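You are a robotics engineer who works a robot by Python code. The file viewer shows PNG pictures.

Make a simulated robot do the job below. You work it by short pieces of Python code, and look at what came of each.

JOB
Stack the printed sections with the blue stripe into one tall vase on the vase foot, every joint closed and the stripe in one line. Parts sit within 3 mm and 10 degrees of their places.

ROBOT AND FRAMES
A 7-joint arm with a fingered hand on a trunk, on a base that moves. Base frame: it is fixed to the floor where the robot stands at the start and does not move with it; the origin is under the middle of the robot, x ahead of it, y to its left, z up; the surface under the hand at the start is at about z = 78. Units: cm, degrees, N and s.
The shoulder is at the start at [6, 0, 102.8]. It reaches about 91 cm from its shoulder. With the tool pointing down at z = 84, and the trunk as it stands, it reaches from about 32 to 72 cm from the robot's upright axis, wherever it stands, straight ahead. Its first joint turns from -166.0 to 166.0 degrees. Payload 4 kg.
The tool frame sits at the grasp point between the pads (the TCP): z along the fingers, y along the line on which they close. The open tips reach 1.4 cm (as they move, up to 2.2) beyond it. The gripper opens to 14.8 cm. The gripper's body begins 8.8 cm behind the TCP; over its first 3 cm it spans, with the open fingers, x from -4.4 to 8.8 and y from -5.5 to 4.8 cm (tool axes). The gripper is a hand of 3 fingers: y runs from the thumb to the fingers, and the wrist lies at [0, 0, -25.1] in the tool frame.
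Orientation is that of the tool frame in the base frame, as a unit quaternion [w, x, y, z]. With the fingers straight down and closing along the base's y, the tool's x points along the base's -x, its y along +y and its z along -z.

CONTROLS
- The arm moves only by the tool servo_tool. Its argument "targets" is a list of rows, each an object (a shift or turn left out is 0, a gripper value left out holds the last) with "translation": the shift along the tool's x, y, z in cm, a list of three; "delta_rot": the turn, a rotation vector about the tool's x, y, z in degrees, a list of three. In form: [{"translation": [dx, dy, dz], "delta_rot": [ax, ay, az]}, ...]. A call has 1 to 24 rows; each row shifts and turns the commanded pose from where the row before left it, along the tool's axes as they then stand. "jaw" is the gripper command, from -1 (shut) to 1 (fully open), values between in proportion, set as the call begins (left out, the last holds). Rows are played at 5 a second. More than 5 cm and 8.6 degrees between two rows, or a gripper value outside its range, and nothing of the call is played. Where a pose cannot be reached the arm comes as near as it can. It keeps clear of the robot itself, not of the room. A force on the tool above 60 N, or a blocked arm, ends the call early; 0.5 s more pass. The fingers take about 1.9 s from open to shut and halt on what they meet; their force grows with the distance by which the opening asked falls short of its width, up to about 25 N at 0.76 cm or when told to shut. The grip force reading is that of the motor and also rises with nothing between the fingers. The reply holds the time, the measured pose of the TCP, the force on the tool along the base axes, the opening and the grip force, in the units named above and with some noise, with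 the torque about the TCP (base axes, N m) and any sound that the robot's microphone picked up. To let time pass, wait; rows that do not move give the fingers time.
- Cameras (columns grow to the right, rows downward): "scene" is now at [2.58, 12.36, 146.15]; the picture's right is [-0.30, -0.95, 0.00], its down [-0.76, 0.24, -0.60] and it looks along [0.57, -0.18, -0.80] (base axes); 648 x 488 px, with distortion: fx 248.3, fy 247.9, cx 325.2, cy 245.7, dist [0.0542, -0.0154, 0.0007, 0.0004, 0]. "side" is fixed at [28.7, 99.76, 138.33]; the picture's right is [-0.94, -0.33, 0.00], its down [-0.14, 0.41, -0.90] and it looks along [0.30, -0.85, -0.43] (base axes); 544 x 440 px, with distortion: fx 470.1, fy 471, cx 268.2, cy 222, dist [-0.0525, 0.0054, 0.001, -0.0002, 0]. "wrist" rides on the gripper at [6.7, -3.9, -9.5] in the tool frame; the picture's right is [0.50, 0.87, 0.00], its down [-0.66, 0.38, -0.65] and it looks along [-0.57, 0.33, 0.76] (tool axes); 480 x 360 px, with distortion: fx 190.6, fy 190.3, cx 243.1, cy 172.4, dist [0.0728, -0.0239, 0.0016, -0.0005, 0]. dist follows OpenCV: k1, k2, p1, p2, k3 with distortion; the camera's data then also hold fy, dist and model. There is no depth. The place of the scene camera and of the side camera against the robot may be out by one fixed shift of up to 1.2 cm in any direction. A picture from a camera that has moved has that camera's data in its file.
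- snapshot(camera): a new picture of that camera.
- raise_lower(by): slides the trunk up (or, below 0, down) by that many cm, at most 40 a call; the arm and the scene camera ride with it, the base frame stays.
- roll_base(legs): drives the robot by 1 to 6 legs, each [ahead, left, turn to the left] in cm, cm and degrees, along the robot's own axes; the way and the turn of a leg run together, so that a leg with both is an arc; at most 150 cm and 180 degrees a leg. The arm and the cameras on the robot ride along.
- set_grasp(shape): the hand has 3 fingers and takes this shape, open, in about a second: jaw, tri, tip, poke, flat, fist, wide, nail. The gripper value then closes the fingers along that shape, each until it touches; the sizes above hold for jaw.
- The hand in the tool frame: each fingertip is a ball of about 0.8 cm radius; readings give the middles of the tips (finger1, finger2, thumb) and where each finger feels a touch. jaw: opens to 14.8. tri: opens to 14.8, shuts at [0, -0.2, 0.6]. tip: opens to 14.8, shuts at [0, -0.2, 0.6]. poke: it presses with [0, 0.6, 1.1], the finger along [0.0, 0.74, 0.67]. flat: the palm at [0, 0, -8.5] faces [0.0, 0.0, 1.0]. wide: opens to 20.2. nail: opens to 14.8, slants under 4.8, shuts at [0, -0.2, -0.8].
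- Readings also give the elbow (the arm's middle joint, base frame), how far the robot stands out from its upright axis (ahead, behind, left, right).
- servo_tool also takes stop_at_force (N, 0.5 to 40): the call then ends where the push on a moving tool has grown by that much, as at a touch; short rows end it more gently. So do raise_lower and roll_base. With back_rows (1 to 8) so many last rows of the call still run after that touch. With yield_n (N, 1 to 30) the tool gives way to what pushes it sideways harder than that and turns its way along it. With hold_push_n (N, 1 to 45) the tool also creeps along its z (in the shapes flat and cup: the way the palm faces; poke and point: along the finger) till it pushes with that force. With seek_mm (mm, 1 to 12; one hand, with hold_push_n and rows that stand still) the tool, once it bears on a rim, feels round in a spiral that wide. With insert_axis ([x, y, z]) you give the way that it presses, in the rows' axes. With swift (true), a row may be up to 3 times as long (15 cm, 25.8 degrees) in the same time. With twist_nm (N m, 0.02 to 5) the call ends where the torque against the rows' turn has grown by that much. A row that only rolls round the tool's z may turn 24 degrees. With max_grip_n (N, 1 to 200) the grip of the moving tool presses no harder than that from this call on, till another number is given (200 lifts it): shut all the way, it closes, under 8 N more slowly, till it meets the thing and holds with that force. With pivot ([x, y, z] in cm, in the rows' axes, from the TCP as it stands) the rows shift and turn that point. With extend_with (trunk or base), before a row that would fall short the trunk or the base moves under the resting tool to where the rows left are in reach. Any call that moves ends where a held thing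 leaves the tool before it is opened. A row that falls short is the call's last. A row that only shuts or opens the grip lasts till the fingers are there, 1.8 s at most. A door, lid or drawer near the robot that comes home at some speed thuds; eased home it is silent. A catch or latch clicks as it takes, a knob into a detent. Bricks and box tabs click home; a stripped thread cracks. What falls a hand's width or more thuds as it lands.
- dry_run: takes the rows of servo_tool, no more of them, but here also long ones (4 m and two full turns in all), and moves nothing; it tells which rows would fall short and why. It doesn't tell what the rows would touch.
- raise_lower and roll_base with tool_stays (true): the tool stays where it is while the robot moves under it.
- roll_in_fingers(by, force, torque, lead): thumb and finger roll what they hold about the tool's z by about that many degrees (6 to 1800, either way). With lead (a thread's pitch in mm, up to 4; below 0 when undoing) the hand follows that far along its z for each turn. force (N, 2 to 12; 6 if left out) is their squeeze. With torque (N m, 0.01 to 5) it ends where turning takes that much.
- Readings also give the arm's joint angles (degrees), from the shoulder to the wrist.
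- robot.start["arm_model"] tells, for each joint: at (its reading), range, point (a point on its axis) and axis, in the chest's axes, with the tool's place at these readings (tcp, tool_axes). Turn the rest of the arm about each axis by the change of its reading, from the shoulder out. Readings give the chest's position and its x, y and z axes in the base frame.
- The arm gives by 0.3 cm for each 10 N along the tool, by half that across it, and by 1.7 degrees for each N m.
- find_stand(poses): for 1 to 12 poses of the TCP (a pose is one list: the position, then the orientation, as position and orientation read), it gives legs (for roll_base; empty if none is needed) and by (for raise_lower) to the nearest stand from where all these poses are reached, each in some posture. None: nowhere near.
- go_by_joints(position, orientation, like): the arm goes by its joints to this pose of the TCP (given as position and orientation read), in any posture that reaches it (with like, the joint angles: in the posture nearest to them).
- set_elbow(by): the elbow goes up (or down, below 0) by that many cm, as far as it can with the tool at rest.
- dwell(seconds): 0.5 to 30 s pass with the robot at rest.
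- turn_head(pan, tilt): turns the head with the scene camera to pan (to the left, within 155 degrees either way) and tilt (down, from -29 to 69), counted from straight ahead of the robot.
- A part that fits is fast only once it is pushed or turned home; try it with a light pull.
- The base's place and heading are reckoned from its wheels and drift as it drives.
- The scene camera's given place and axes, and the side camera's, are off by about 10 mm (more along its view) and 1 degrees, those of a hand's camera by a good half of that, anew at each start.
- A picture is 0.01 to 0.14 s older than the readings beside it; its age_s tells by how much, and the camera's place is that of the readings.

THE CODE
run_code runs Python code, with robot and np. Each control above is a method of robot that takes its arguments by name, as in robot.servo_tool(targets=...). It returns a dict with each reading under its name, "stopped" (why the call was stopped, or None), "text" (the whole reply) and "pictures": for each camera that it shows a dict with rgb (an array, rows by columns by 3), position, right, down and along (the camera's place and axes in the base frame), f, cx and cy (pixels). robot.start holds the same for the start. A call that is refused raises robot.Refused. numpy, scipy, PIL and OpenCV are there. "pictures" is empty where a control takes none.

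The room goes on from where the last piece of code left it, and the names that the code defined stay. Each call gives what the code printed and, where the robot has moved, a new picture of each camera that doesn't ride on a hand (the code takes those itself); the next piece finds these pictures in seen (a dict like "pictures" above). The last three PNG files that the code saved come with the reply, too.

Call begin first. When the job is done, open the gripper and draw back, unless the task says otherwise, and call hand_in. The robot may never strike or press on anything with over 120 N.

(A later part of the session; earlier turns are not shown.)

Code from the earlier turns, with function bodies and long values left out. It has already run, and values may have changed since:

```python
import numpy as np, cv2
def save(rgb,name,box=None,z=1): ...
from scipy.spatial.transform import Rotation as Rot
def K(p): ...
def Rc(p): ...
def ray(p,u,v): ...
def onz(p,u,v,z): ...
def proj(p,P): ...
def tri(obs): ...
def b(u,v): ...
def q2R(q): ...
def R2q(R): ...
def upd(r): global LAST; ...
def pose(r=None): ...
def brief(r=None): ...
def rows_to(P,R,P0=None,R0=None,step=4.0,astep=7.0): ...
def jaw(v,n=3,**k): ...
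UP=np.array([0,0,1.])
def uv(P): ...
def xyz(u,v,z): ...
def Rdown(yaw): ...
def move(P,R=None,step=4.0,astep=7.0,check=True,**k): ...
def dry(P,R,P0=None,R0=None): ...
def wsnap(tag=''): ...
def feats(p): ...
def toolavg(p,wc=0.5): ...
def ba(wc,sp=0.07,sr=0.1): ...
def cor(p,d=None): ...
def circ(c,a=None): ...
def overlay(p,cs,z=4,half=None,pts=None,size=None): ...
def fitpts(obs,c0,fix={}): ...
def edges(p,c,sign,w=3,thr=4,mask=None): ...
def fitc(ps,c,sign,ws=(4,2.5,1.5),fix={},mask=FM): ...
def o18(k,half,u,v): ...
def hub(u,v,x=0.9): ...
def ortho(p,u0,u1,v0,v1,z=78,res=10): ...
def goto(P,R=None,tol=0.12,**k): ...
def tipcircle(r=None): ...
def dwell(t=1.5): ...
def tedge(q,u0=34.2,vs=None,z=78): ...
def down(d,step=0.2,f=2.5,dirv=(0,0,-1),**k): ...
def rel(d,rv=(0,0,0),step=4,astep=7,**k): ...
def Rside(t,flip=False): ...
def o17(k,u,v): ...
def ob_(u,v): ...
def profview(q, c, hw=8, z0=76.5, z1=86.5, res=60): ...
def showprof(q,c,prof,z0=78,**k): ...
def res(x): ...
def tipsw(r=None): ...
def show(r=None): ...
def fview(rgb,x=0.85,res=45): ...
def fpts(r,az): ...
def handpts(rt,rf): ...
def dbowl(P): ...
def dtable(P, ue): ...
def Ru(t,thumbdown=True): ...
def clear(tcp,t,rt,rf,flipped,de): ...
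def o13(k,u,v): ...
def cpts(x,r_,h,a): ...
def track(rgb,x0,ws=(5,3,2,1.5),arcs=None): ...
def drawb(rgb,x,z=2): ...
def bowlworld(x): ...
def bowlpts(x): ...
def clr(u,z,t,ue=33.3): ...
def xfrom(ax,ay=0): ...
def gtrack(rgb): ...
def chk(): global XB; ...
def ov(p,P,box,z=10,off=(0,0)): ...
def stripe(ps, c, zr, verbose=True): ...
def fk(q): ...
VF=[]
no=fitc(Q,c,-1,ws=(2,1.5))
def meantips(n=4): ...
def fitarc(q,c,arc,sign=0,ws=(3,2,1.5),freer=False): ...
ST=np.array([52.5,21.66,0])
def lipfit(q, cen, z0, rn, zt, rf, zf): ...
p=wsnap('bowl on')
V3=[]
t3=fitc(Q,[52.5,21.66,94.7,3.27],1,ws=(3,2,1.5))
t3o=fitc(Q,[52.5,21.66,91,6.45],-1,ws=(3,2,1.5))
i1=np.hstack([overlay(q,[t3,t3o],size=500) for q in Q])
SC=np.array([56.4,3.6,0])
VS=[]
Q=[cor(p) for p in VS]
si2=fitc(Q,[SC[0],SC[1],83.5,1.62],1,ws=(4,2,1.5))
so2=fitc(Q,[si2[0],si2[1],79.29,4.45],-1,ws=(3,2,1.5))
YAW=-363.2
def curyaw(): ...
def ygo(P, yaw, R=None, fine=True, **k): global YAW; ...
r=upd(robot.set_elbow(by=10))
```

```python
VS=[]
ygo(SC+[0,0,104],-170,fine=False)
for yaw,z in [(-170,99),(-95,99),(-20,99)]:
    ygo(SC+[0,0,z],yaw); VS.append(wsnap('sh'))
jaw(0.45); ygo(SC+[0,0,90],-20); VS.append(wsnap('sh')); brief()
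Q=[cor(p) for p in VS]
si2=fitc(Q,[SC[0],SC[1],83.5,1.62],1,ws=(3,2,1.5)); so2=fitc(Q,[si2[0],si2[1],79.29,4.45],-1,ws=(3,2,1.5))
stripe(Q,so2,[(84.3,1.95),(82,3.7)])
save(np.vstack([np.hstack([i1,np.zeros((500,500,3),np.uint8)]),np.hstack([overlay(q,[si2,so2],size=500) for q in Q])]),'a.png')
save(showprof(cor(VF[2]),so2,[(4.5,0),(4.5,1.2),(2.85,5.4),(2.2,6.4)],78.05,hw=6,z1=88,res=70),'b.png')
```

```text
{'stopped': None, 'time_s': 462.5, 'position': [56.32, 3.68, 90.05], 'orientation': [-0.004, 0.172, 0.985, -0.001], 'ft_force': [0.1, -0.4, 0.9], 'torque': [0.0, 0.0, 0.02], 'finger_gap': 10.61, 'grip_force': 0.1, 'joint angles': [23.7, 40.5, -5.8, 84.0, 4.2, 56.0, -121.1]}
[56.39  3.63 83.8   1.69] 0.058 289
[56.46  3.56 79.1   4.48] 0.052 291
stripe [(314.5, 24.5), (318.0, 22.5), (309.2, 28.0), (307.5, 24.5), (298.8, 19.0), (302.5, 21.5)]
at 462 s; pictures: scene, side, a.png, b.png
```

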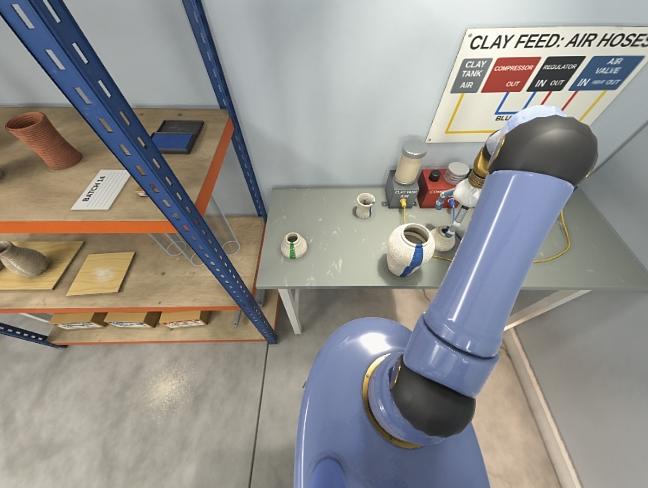

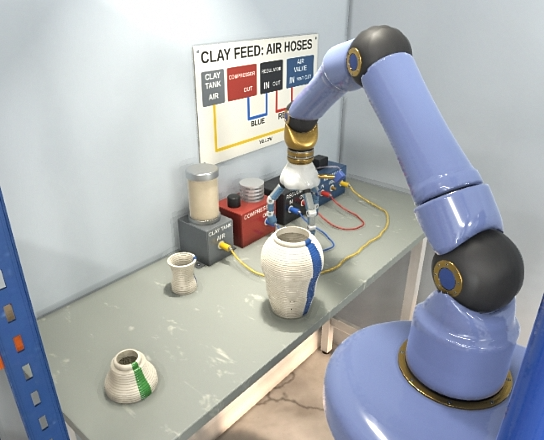

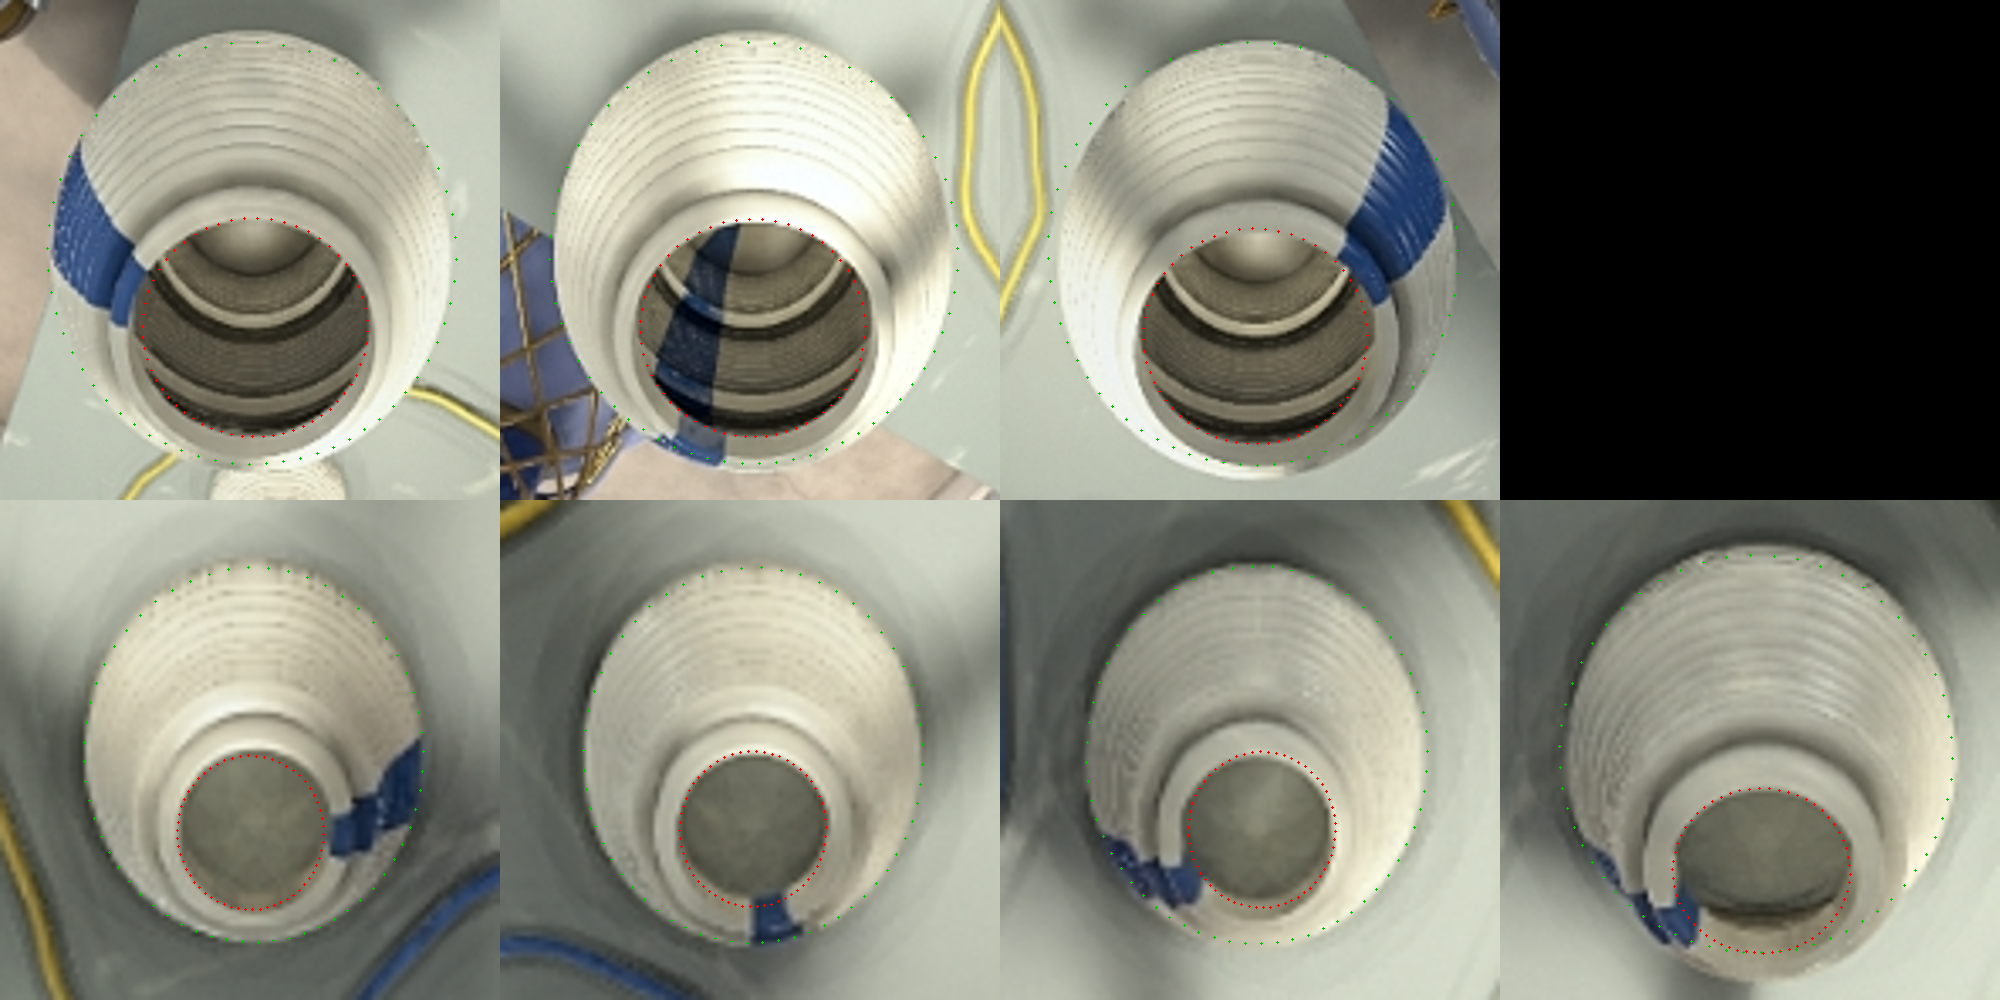

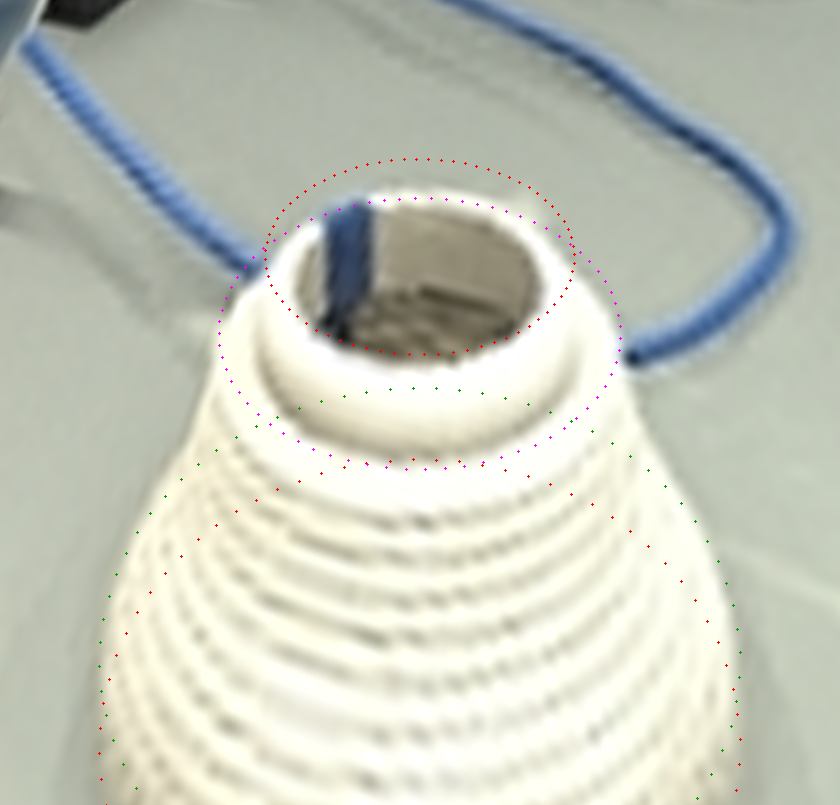

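```python
SC=np.array([56.43,3.6,0]); jaw(0.38)
ygo(SC+[0,0,85],-20); ygo(SC+[0,0,79.8],-20,step=0.5,stop_at_force=3); show()
p0=wsnap('sh pre')
jaw(-1,max_grip_n=11); show(); tc=tipcircle(); print(tc); PG,RG=pose(); pg0=wsnap('sh closed')
rel(1.5*UP,step=0.4); dwell(1.5); show(); print(tipcircle())
p=wsnap('sh held'); save(np.hstack([p0['rgb'],p['rgb']]),'a.png',None,2)
```

```text
stop None | tcp [51.53 23.25 79.95] gap 10.03 grip 0.0 F [0.7, -0.9, -0.6] T [0.04, -0.03, 0.01]
 tips [[46.41, 26.13, 79.34], [56.64, 26.18, 79.4], [51.49, 17.39, 79.33]] r [5.87, 5.89, 5.86]
stop None | tcp [51.56 23.25 79.98] gap 8.24 grip 11.2 F [0.17, -0.41, -0.09] T [-0.05, 0.0, 0.01]
 tips [[47.22, 25.78, 79.32], [55.72, 25.68, 79.44], [51.57, 18.24, 79.36]] r [5.03, 4.82, 5.01]
 touch [[47.69, 25.41, 79.26], [55.26, 25.32, 79.27], [51.54, 18.76, 79.3]]
(array([ 0.12, -0.06,  0.61]), 4.95)
F [-0.19, 0.09, -1.06] [0.2, 0.6, -1.9] [-0.02, 0.01, -0.01] [56.46, 3.6, 81.23]
stop None | tcp [51.58 23.23 81.23] gap 8.24 grip 10.8 F [-0.19, 0.09, -1.06] T [-0.02, 0.01, -0.01]
 tips [[47.24, 25.77, 80.59], [55.74, 25.67, 80.68], [51.59, 18.23, 80.6]] r [5.03, 4.82, 5.01]
 touch [[47.66, 25.31, 80.56], [55.25, 25.31, 80.54], [51.65, 18.77, 80.47]]
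(array([ 0.12, -0.06,  0.61]), 4.95)
at 471 s; pictures: scene, side, a.png
```

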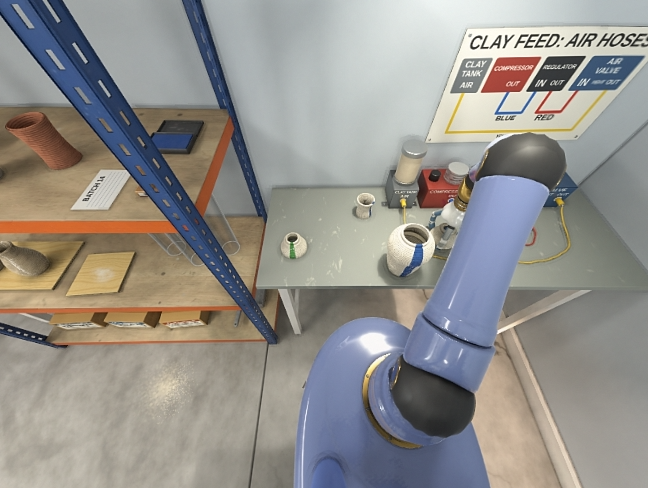

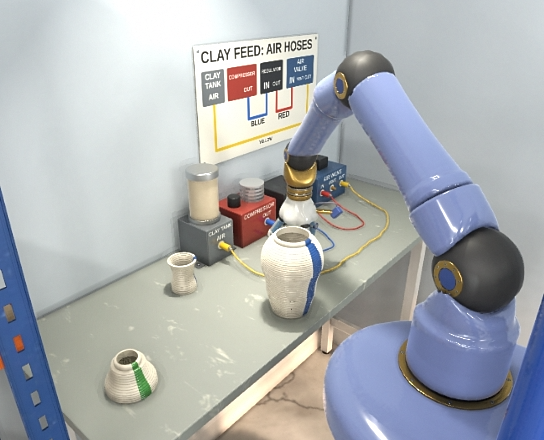

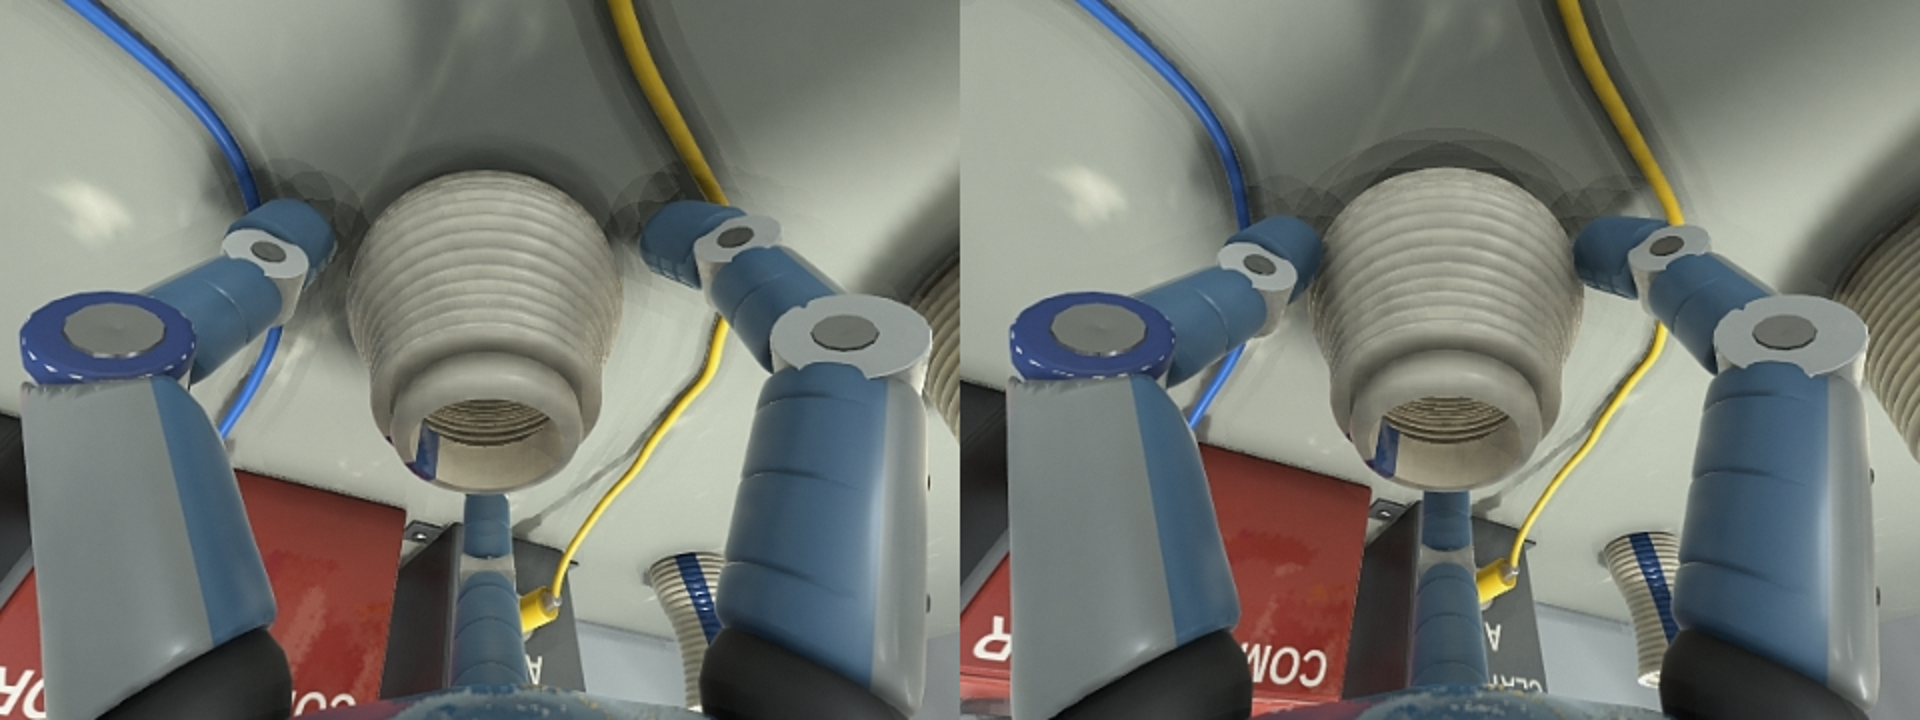

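```python
q=cor(p); P,R=pose(); cen=P+R@np.array([0.1,-0.06,0]); z0=78.05+P[2]-PG[2]
a1,b1=lipfit(q,cen,z0,1.68,6.1,1.62,4.9); print(cen)
stripe([q],(a1+b1)/2,[(z0+6.0,1.68),(z0+5.5,1.64),(z0+6.1,1.85)])
im=overlay(q,[a1,b1],size=600,half=60)
rel(19*UP,step=2)
ST=np.array([52.45,21.64,0]); dy=159.5-305.5; Rpl=Rot.from_euler('z',dy,degrees=True).as_matrix()@RG
ygo(SC+[-1,6,102],-20+dy/2,fine=False,step=2,astep=5); ygo(ST+[0,0,101.5],-20+dy,R=Rpl,step=2,astep=5)
off=meantips(3); print(off)
tgt=ST-Rpl@np.array([off[0],off[1],0]); tgt[2]=98.9
ygo(tgt,-20+dy,R=Rpl,step=0.7); show(); brief()
p=wsnap('sh over'); q=cor(p); P,R=pose(); z0=78.05+P[2]-PG[2]; cen=P+R@np.array([off[0],off[1],0]); print('by tips',cen.round(2),z0)
a1,b1=lipfit(q,cen,z0,1.68,6.1,1.62,4.9)
pS=robot.snapshot(camera='side')['pictures']['side']; pC=robot.snapshot(camera='scene')['pictures']['scene']
save(np.hstack([im,overlay(q,[a1,b1,[*ST[:2],91,6.45]],size=600,half=130)]),'a.png')
save(np.hstack([pS['rgb'][190:330,240:350],pC['rgb'][170:310,360:470]]),'b.png',None,6)
```

```text
arc [56.33  3.52 85.4   1.68] 0.027 33
  arc [56.39  3.36 84.2   1.62] 0.045 32
[56.34540226  3.57838364 81.22969897]
stripe [(306.0, 28.5), (305.5, 29.5), (311.5, 26.5)]
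[ 0.08 -0.15  0.6 ]
stop None | tcp [41.63 38.49 98.91] gap 8.24 grip 10.9 F [-0.1, -0.4, -1.6] T [0.02, 0.01, 0.01]
 tips [[46.47, 38.98, 98.32], [39.52, 34.27, 98.35], [38.81, 42.62, 98.26]] r [4.86, 4.72, 5.01]
 touch [[46.14, 39.03, 98.19], [39.83, 34.74, 98.15], [38.99, 42.16, 98.16]]
{'stopped': None, 'time_s': 483.7, 'position': [52.51, 21.38, 98.91], 'orientation': [0.003, 0.993, 0.121, -0.003], 'ft_force': [-0.1, -0.4, -1.6], 'torque': [0.02, 0.01, 0.01], 'finger_gap': 8.24, 'grip_force': 10.9, 'joint angles': [-13.7, 12.2, -30.9, 114.3, 7.0, 55.3, 34.9]}
by tips [52.55 21.54 98.91] 96.97999999999998
  arc [ 52.69  21.56 103.08   1.68] 0.017 22
  arc [ 52.73  21.64 101.88   1.62] 0.021 34
at 484 s; pictures: scene, side, a.png, b.png
```

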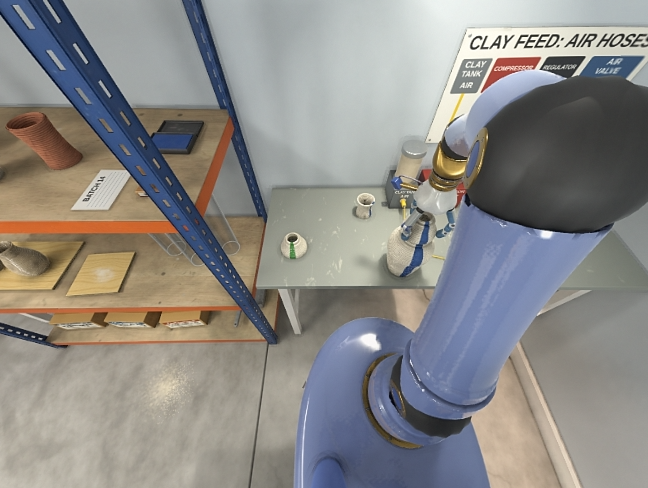

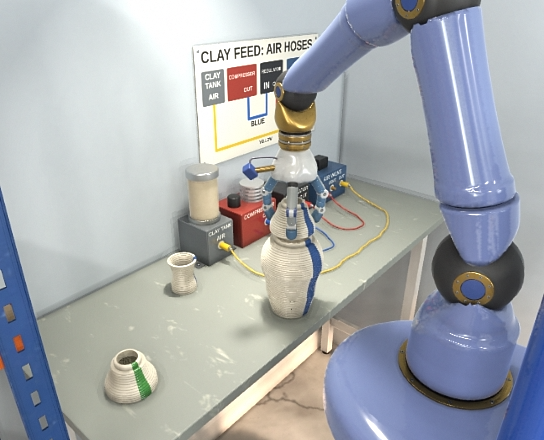

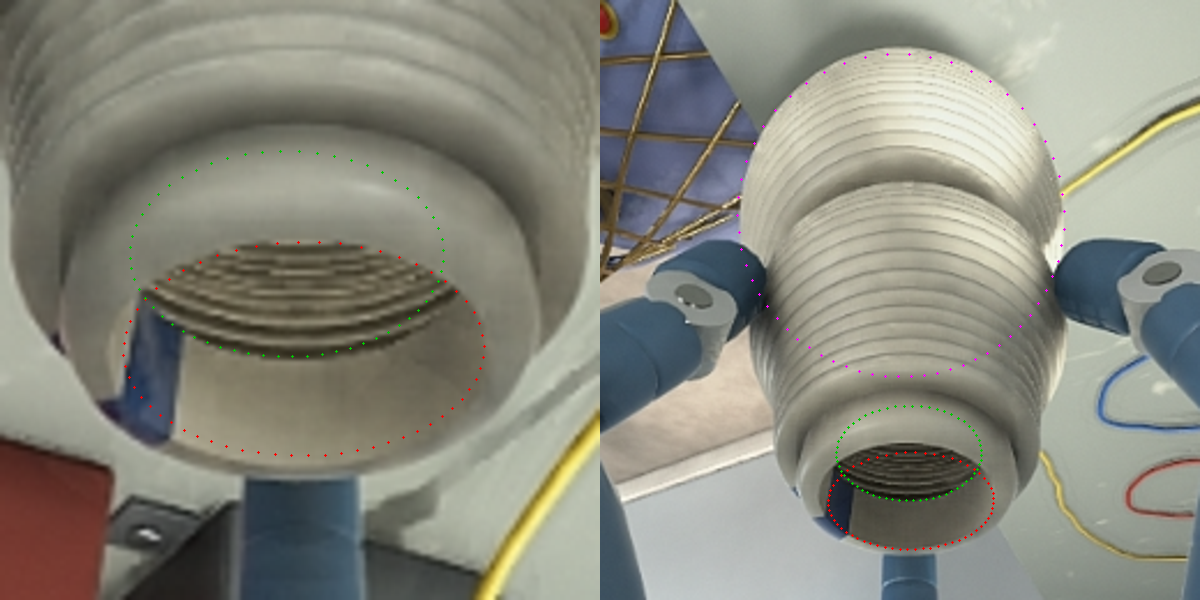

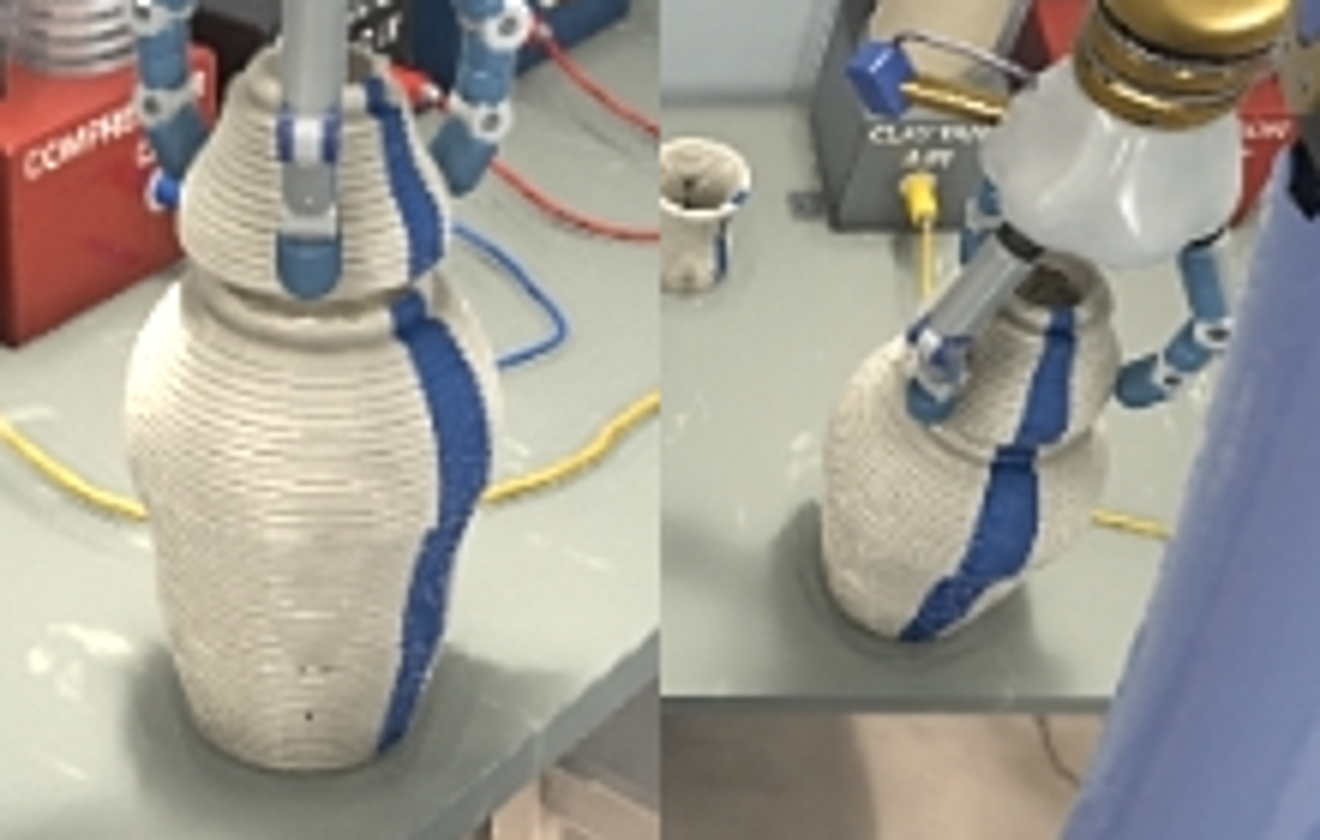

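```python
rel([-0.15,0.11,0]); show()
down(2.5,0.12,3.5); dwell(1); show()
p=wsnap('sh on'); save(p['rgb'],'a.png',None,2)
pS=robot.snapshot(camera='side')['pictures']['side']; pC=robot.snapshot(camera='scene')['pictures']['scene']
save(np.hstack([pS['rgb'][190:330,240:350],pC['rgb'][170:310,360:470]]),'b.png',None,6)
```

```text
stop None | tcp [41.48 38.6  98.87] gap 8.24 grip 11.4 F [0.8, -0.4, -0.7] T [0.02, -0.04, 0.0]
 tips [[46.32, 39.1, 98.29], [39.37, 34.38, 98.3], [38.66, 42.74, 98.22]] r [4.86, 4.72, 5.01]
 touch [[46.0, 39.14, 98.19], [39.66, 34.78, 98.14], [38.91, 42.29, 98.09]]
{'stopped': "stopped in row 21: the force on the tool changed by as much as was asked; the commanded pose now lies on the row's line, as far along as the tool got", 'time_s': 489.0, 'position': [52.28, 21.53, 96.89], 'orientation': [0.002, 0.993, 0.12, -0.002], 'ft_force': [-0.3, -0.2, -0.3], 'torque': [0.08, 0.01, 0.02], 'finger_gap': 8.26, 'grip_force': 11.2, 'joint angles': [-13.0, 13.8, -30.4, 116.5, 8.4, 51.7, 33.7]}
F [0.31, -0.27, 0.07] [-0.1, -0.8, -1.2] [0.06, 0.0, 0.03] [52.28, 21.53, 96.89]
stop None | tcp [41.36 38.55 96.89] gap 8.26 grip 11.3 F [0.31, -0.27, 0.07] T [0.06, 0.0, 0.03]
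 tips [[46.2, 39.03, 96.31], [39.24, 34.33, 96.32], [38.55, 42.69, 96.25]] r [4.86, 4.72, 5.01]
 touch [[45.75, 39.06, 96.09], [39.58, 34.72, 96.07], [38.81, 42.3, 96.08]]
at 490 s; pictures: scene, side, a.png, b.png
```

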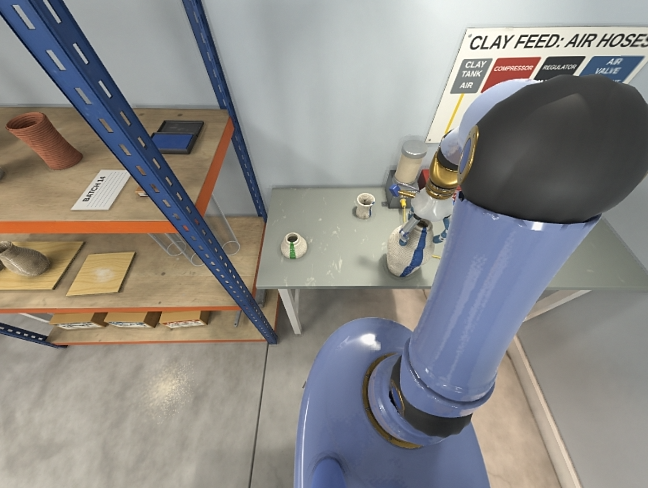

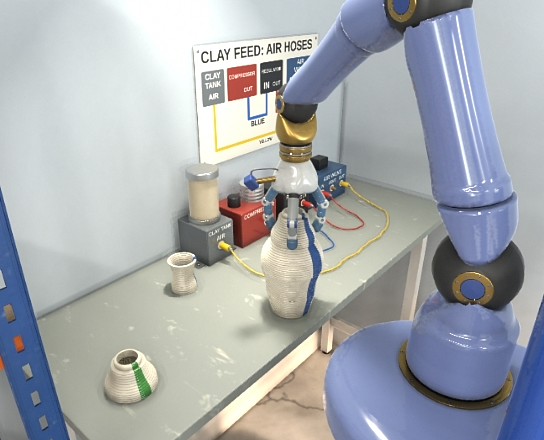

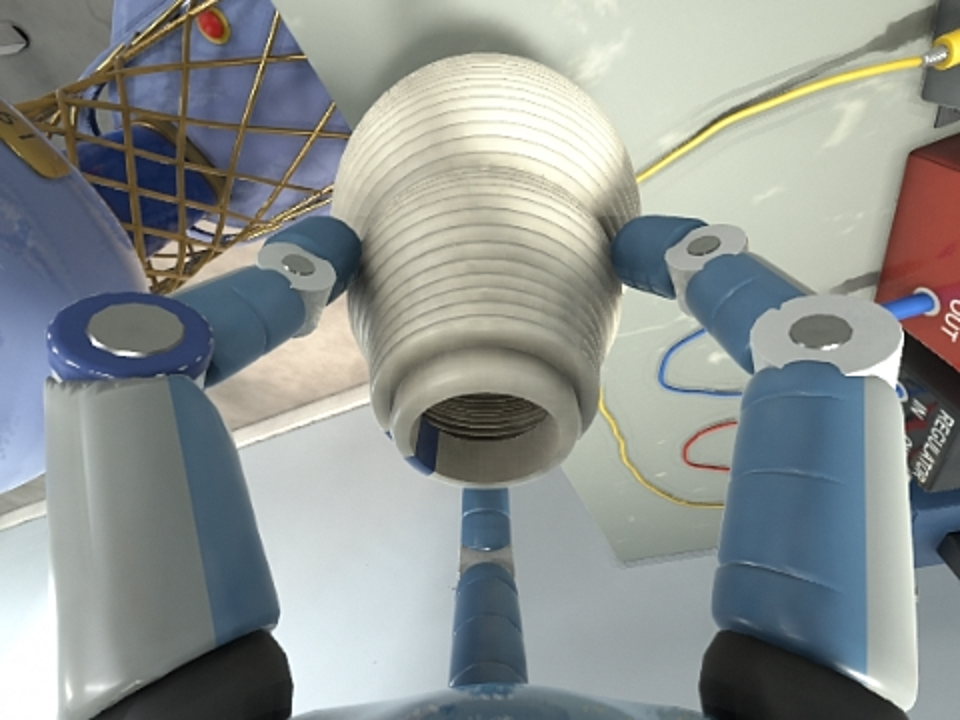

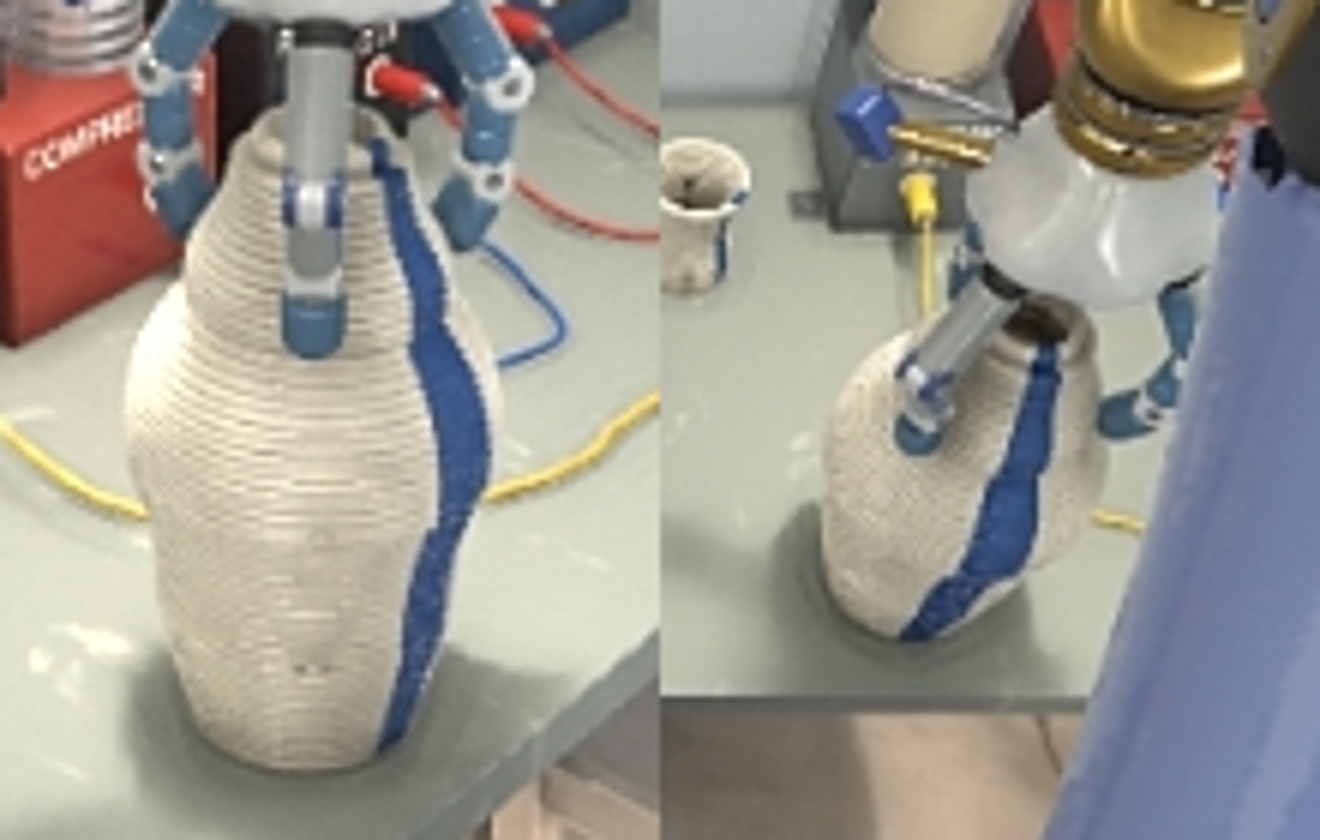

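```python
rel(-0.1*UP); dwell(1); show()
rel(0.07*UP); jaw(0.8); show()
rel(10*UP,step=1.5); jaw(1)
V4=[]
for yaw,z in [(-166,107),(-110,106),(-51,106),(10,106)]:
    ygo(ST+[0,0,z],yaw); V4.append(wsnap('st4'))
brief()
Q=[cor(p) for p in V4]
t4=fitc(Q,[ST[0],ST[1],100.4,1.62],1,ws=(3,2,1.5))
for q in Q: lipfit(q,ST,94.95,1.72,6.15,1.66,4.9)
stripe(Q[1:],t4,[(101.05,1.95),(98.3,3.85),(96,4.48),(93.5,5.5)])
save(np.hstack([overlay(q,[t4,[t4[0],t4[1],96.1,4.47]],size=480,half=90) for q in Q]),'a.png')
```

```text
F [-0.07, 0.12, 2.53] [1.5, -0.9, 2.5] [0.1, 0.05, 0.02] [52.29, 21.54, 96.85]
stop None | tcp [41.37 38.56 96.85] gap 8.26 grip 10.8 F [-0.07, 0.12, 2.53] T [0.1, 0.05, 0.02]
 tips [[46.21, 39.05, 96.27], [39.25, 34.34, 96.28], [38.55, 42.7, 96.21]] r [4.86, 4.72, 5.01]
 touch [[45.87, 39.07, 96.03], [39.55, 34.76, 96.09], [38.84, 42.27, 95.99]]
stop None | tcp [41.3  38.57 96.85] gap 13.38 grip 0.1 F [0.19, -0.34, 0.41] T [0.01, 0.01, 0.0]
 tips [[48.65, 39.19, 96.28], [38.11, 31.91, 96.26], [37.07, 44.62, 96.21]] r [7.38, 7.38, 7.39]
{'stopped': None, 'time_s': 505.2, 'position': [52.4, 21.75, 105.86], 'orientation': [0.0, -0.089, 0.996, -0.002], 'ft_force': [-0.7, 1.1, 0.6], 'torque': [0.0, -0.01, -0.01], 'finger_gap': 14.8, 'grip_force': 0.1, 'joint angles': [-1.5, 6.0, -16.5, 107.1, 1.7, 67.1, -136.3]}
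[ 52.44  21.75 100.14   1.55] 0.049 257
  arc [ 52.6   21.76 101.1    1.72] 0.008 35
  arc [52.51 21.63 99.85  1.66] 0.022 33
  arc [ 52.35  21.97 101.1    1.72] 0.015 23
  arc [52.32 21.84 99.85  1.66] 0.022 35
  arc [ 52.3   21.79 101.1    1.72] 0.009 35
  arc [52.48 21.71 99.85  1.66] 0.019 35
  arc [ 52.19  21.71 101.1    1.72] 0.009 35
  arc [52.32 21.79 99.85  1.66] 0.033 35
stripe [(161.8, 22.0), (158.5, 23.5), (164.2, 26.0), (160.8, 26.0), (164.0, 26.5), (164.0, 25.5), (163.8, 26.0), (161.5, 28.5), (164.8, 23.0), (167.2, 22.0), (162.5, 26.5), (161.5, 25.5)]
at 505 s; pictures: scene, side, a.png
```

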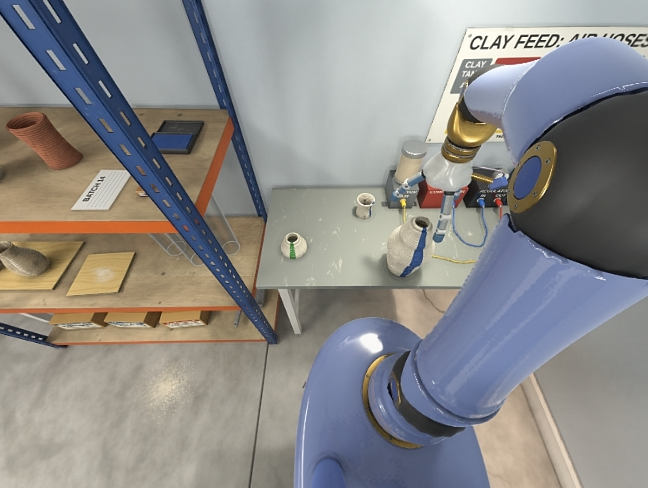

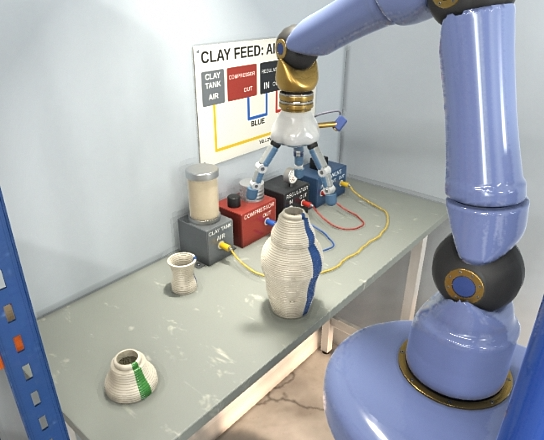

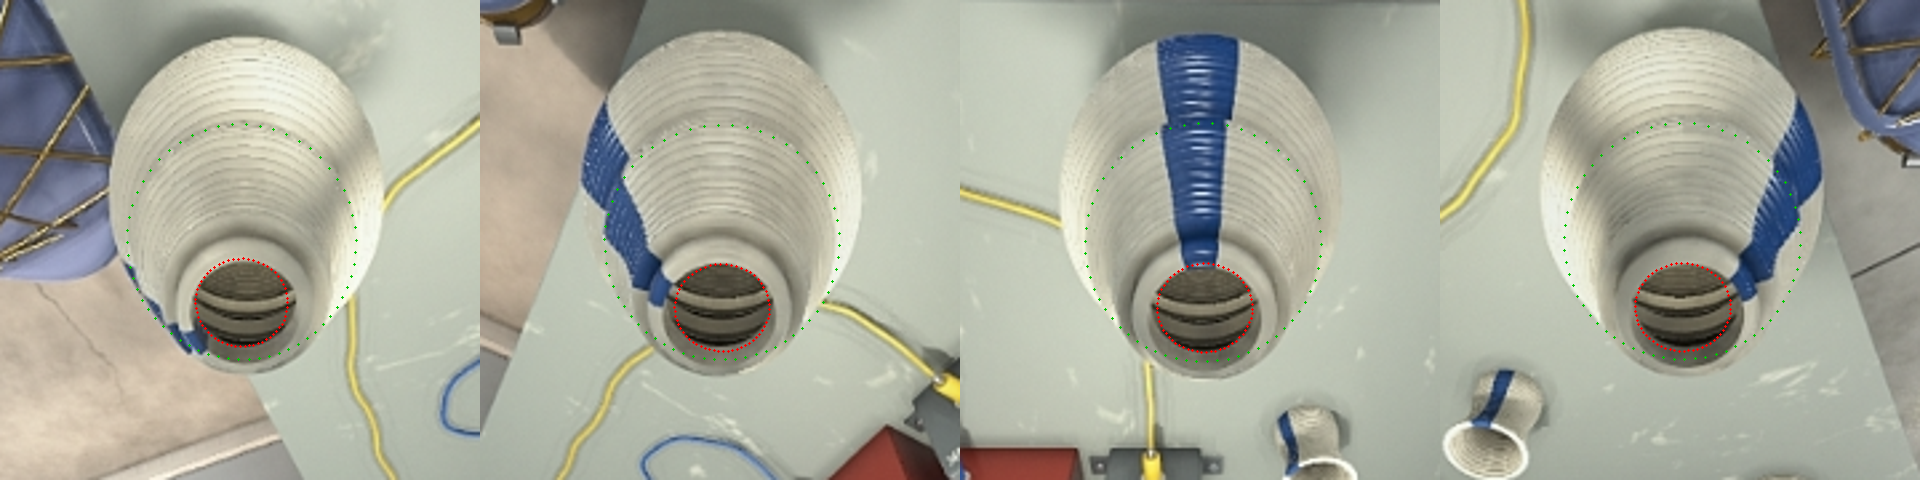

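```python
ST=np.array([52.44,21.73,0]); jaw(0.45)
ygo(ST+[0,0,105],-51); ygo(ST+[0,0,96.95],-51,step=0.6,stop_at_force=3); show()
jaw(-1,max_grip_n=10); show(); print(tipcircle()); P,R=pose(); print(P+R@np.r_[tipcircle()[0][:2],0])
pa=wsnap('tune')
rel(0.25*UP,step=0.1); rel([0,0,0],rv=(0,0,-3.2),astep=1); show()
down(0.6,0.08,3); dwell(1); show()
pb=wsnap('tune'); save(np.hstack([pa['rgb'][0:260,150:340],pb['rgb'][0:260,150:340]]),'a.png',None,4)
```

```text
stop None | tcp [41.44 38.78 96.84] gap 10.71 grip 0.1 F [-0.3, -0.7, -0.5] T [0.01, 0.0, 0.0]
 tips [[38.45, 44.15, 96.28], [47.58, 38.71, 96.29], [38.28, 33.48, 96.23]] r [6.14, 6.14, 6.17]
stop None | tcp [41.6  38.72 96.98] gap 8.13 grip 10.0 F [0.15, 0.06, 0.68] T [-0.01, 0.0, 0.01]
 tips [[39.17, 42.9, 96.4], [46.31, 38.6, 96.42], [39.04, 34.41, 96.42]] r [4.83, 4.72, 5.01]
 touch [[39.43, 42.57, 96.24], [45.76, 38.71, 96.21], [39.21, 34.87, 96.22]]
(array([ 0.06, -0.16,  0.57]), 4.85)
[52.39763072 21.55674871 96.97928063]
stop None | tcp [41.42 38.77 97.04] gap 8.14 grip 10.1 F [-0.1, 0.2, -0.4] T [0.0, 0.0, -0.01]
 tips [[39.19, 43.06, 96.48], [46.12, 38.42, 96.44], [38.65, 34.6, 96.5]] r [4.83, 4.72, 5.01]
 touch [[39.49, 42.67, 96.27], [45.62, 38.58, 96.28], [38.87, 35.08, 96.24]]
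{'stopped': "stopped in row 6: the force on the tool changed by as much as was asked; the commanded pose now lies on the row's line, as far along as the tool got", 'time_s': 518.3, 'position': [52.57, 21.67, 97.09], 'orientation': [-0.001, 0.455, 0.891, 0.001], 'ft_force': [0.3, 0.4, 1.1], 'torque': [-0.06, -0.04, -0.03], 'finger_gap': 8.14, 'grip_force': 10.3, 'joint angles': [-6.8, 13.2, -23.3, 116.0, 6.8, 52.3, -76.5]}
F [0.07, -0.26, 1.27] [0.8, 0.2, 1.4] [-0.03, -0.08, 0.05] [52.58, 21.68, 97.09]
stop None | tcp [41.59 38.79 97.09] gap 8.14 grip 9.7 F [0.07, -0.26, 1.27] T [-0.03, -0.08, 0.05]
 tips [[39.37, 43.08, 96.52], [46.29, 38.44, 96.5], [38.82, 34.62, 96.55]] r [4.83, 4.72, 5.01]
 touch [[39.63, 42.76, 96.33], [45.77, 38.52, 96.25], [39.06, 35.03, 96.34]]
at 519 s; pictures: scene, side, a.png
```

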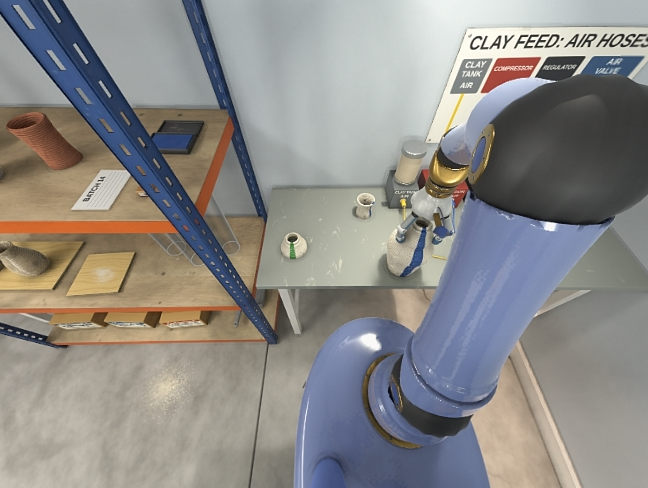

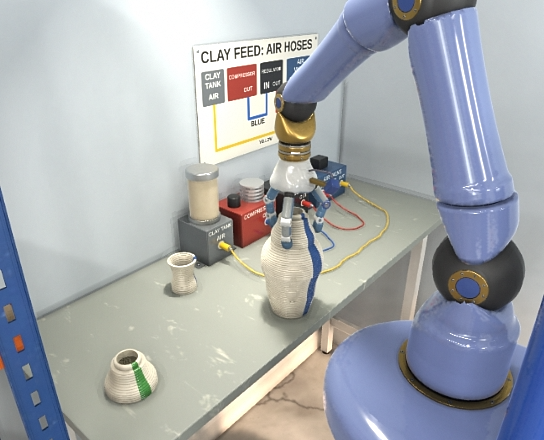

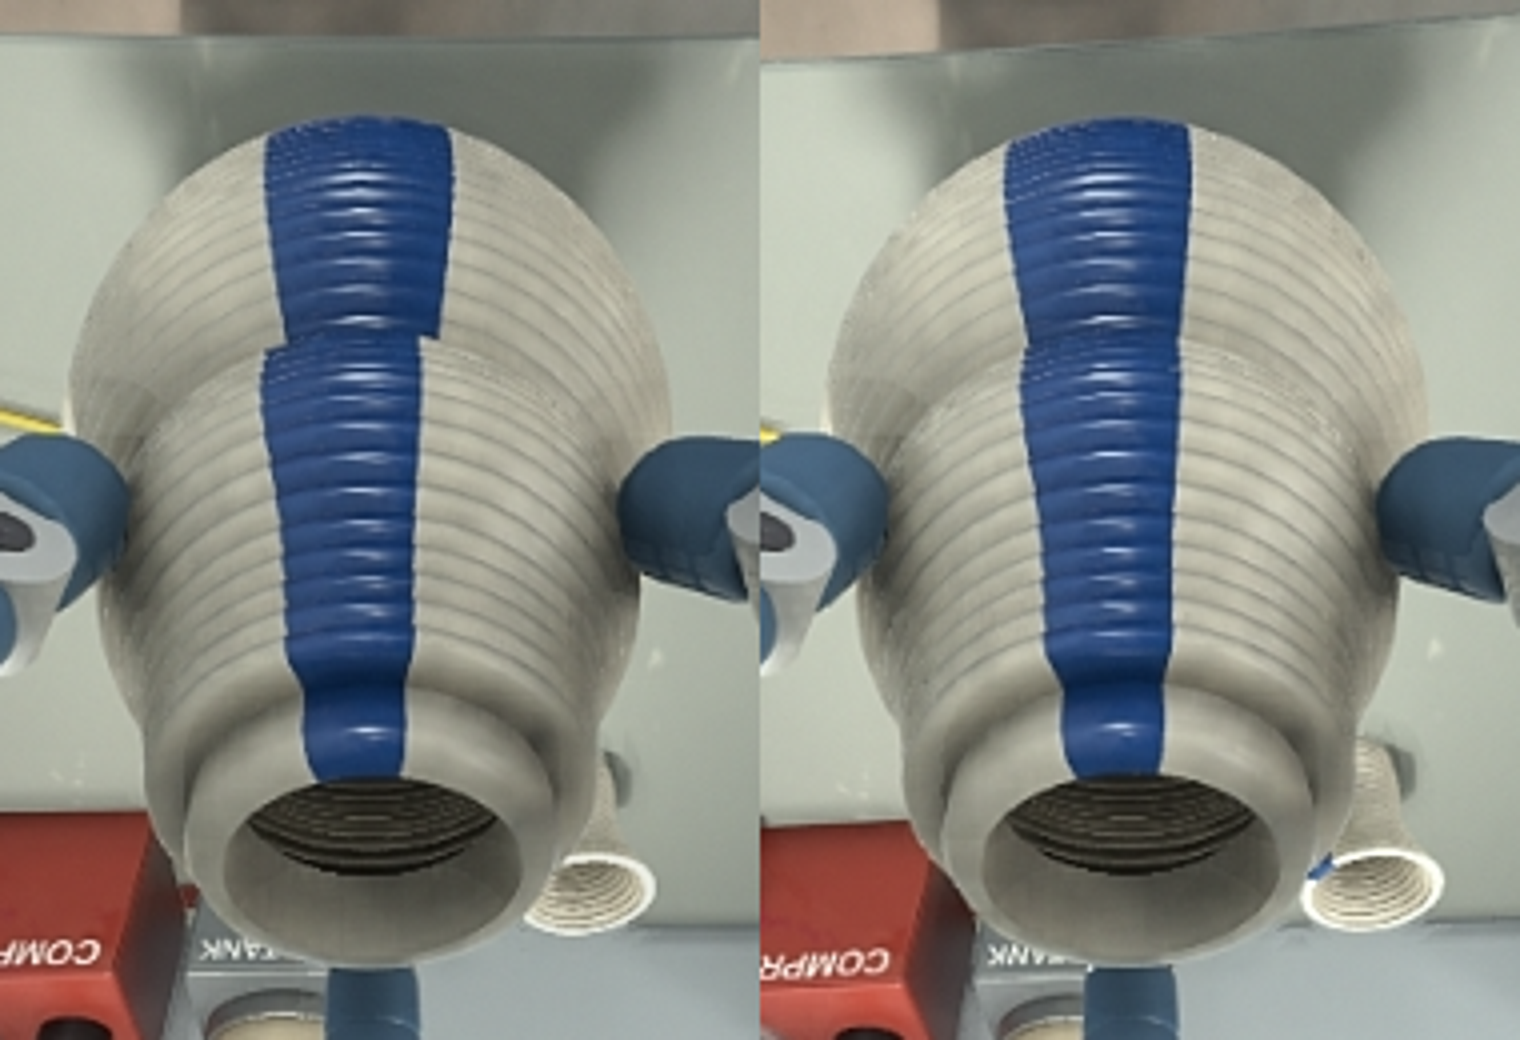

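```python
jaw(0.6); show(); rel(9*UP,step=1.5); jaw(1)
V5=[]
for yaw in [-54,-130,20]:
    ygo(ST+[0,0,106],yaw); V5.append(wsnap('st5'))
Q=[cor(p) for p in V5]
t5=fitc(Q,[ST[0],ST[1],100.14,1.55],1,ws=(3,2,1.5))
for q in Q: lipfit(q,ST,94.95,1.72,6.15,1.66,4.9)
NC=np.array([77.62,22.98,0])
ygo(ST+[6,5,107],4,fine=False); ygo(NC+[-4,2,107],4,fine=False); jaw(0.1); ygo(NC+[0,0,92],4)
p=wsnap('neck'); q=cor(p); c=fitc([q],no,-1,ws=(3,2,1.5),fix={2:no[2]}); stripe([q],c,[(85.7,2.9),(79.5,2.88)])
ygo(NC+[0,0,82.8],4,step=0.6,stop_at_force=3); show(); brief()
p=wsnap('neck pre'); save(p['rgb'],'a.png',None,2)
```

```text
stop None | tcp [41.59 38.79 97.05] gap 11.62 grip 0.0 F [0.04, 0.14, 0.46] T [0.01, -0.04, -0.02]
 tips [[38.5, 44.85, 96.54], [48.29, 38.44, 96.41], [37.83, 33.23, 96.44]] r [6.8, 6.71, 6.71]
[ 52.27  21.66 100.07   1.53] 0.05 208
  arc [ 52.1   21.78 101.1    1.72] 0.009 34
  arc [52.23 21.73 99.85  1.66] 0.028 35
  arc [ 52.41  21.77 101.1    1.72] 0.008 35
  arc [52.38 21.63 99.85  1.66] 0.02 35
  arc [ 52.21  21.52 101.1    1.72] 0.01 33
  arc [52.3  21.61 99.85  1.66] 0.034 35
[77.64 23.02 85.58  3.22] 0.012 86
stripe [(214.5, 26.5), (214.5, 26.5)]
stop None | tcp [64.65 48.92 82.91] gap 8.06 grip 0.1 F [-0.4, 0.5, 0.5] T [0.01, -0.01, -0.01]
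 tips [[59.87, 49.37, 82.31], [67.53, 52.85, 82.34], [66.66, 44.57, 82.31]] r [4.81, 4.86, 4.8]
{'stopped': None, 'time_s': 543.3, 'position': [77.73, 23.05, 82.91], 'orientation': [0.003, -0.035, 0.999, 0.003], 'ft_force': [-0.4, 0.5, 0.5], 'torque': [0.01, -0.01, -0.01], 'finger_gap': 8.06, 'grip_force': 0.1, 'joint angles': [-5.7, 58.6, -9.7, 63.0, 10.0, 58.8, -119.1]}
at 543 s; pictures: scene, side, a.png
```

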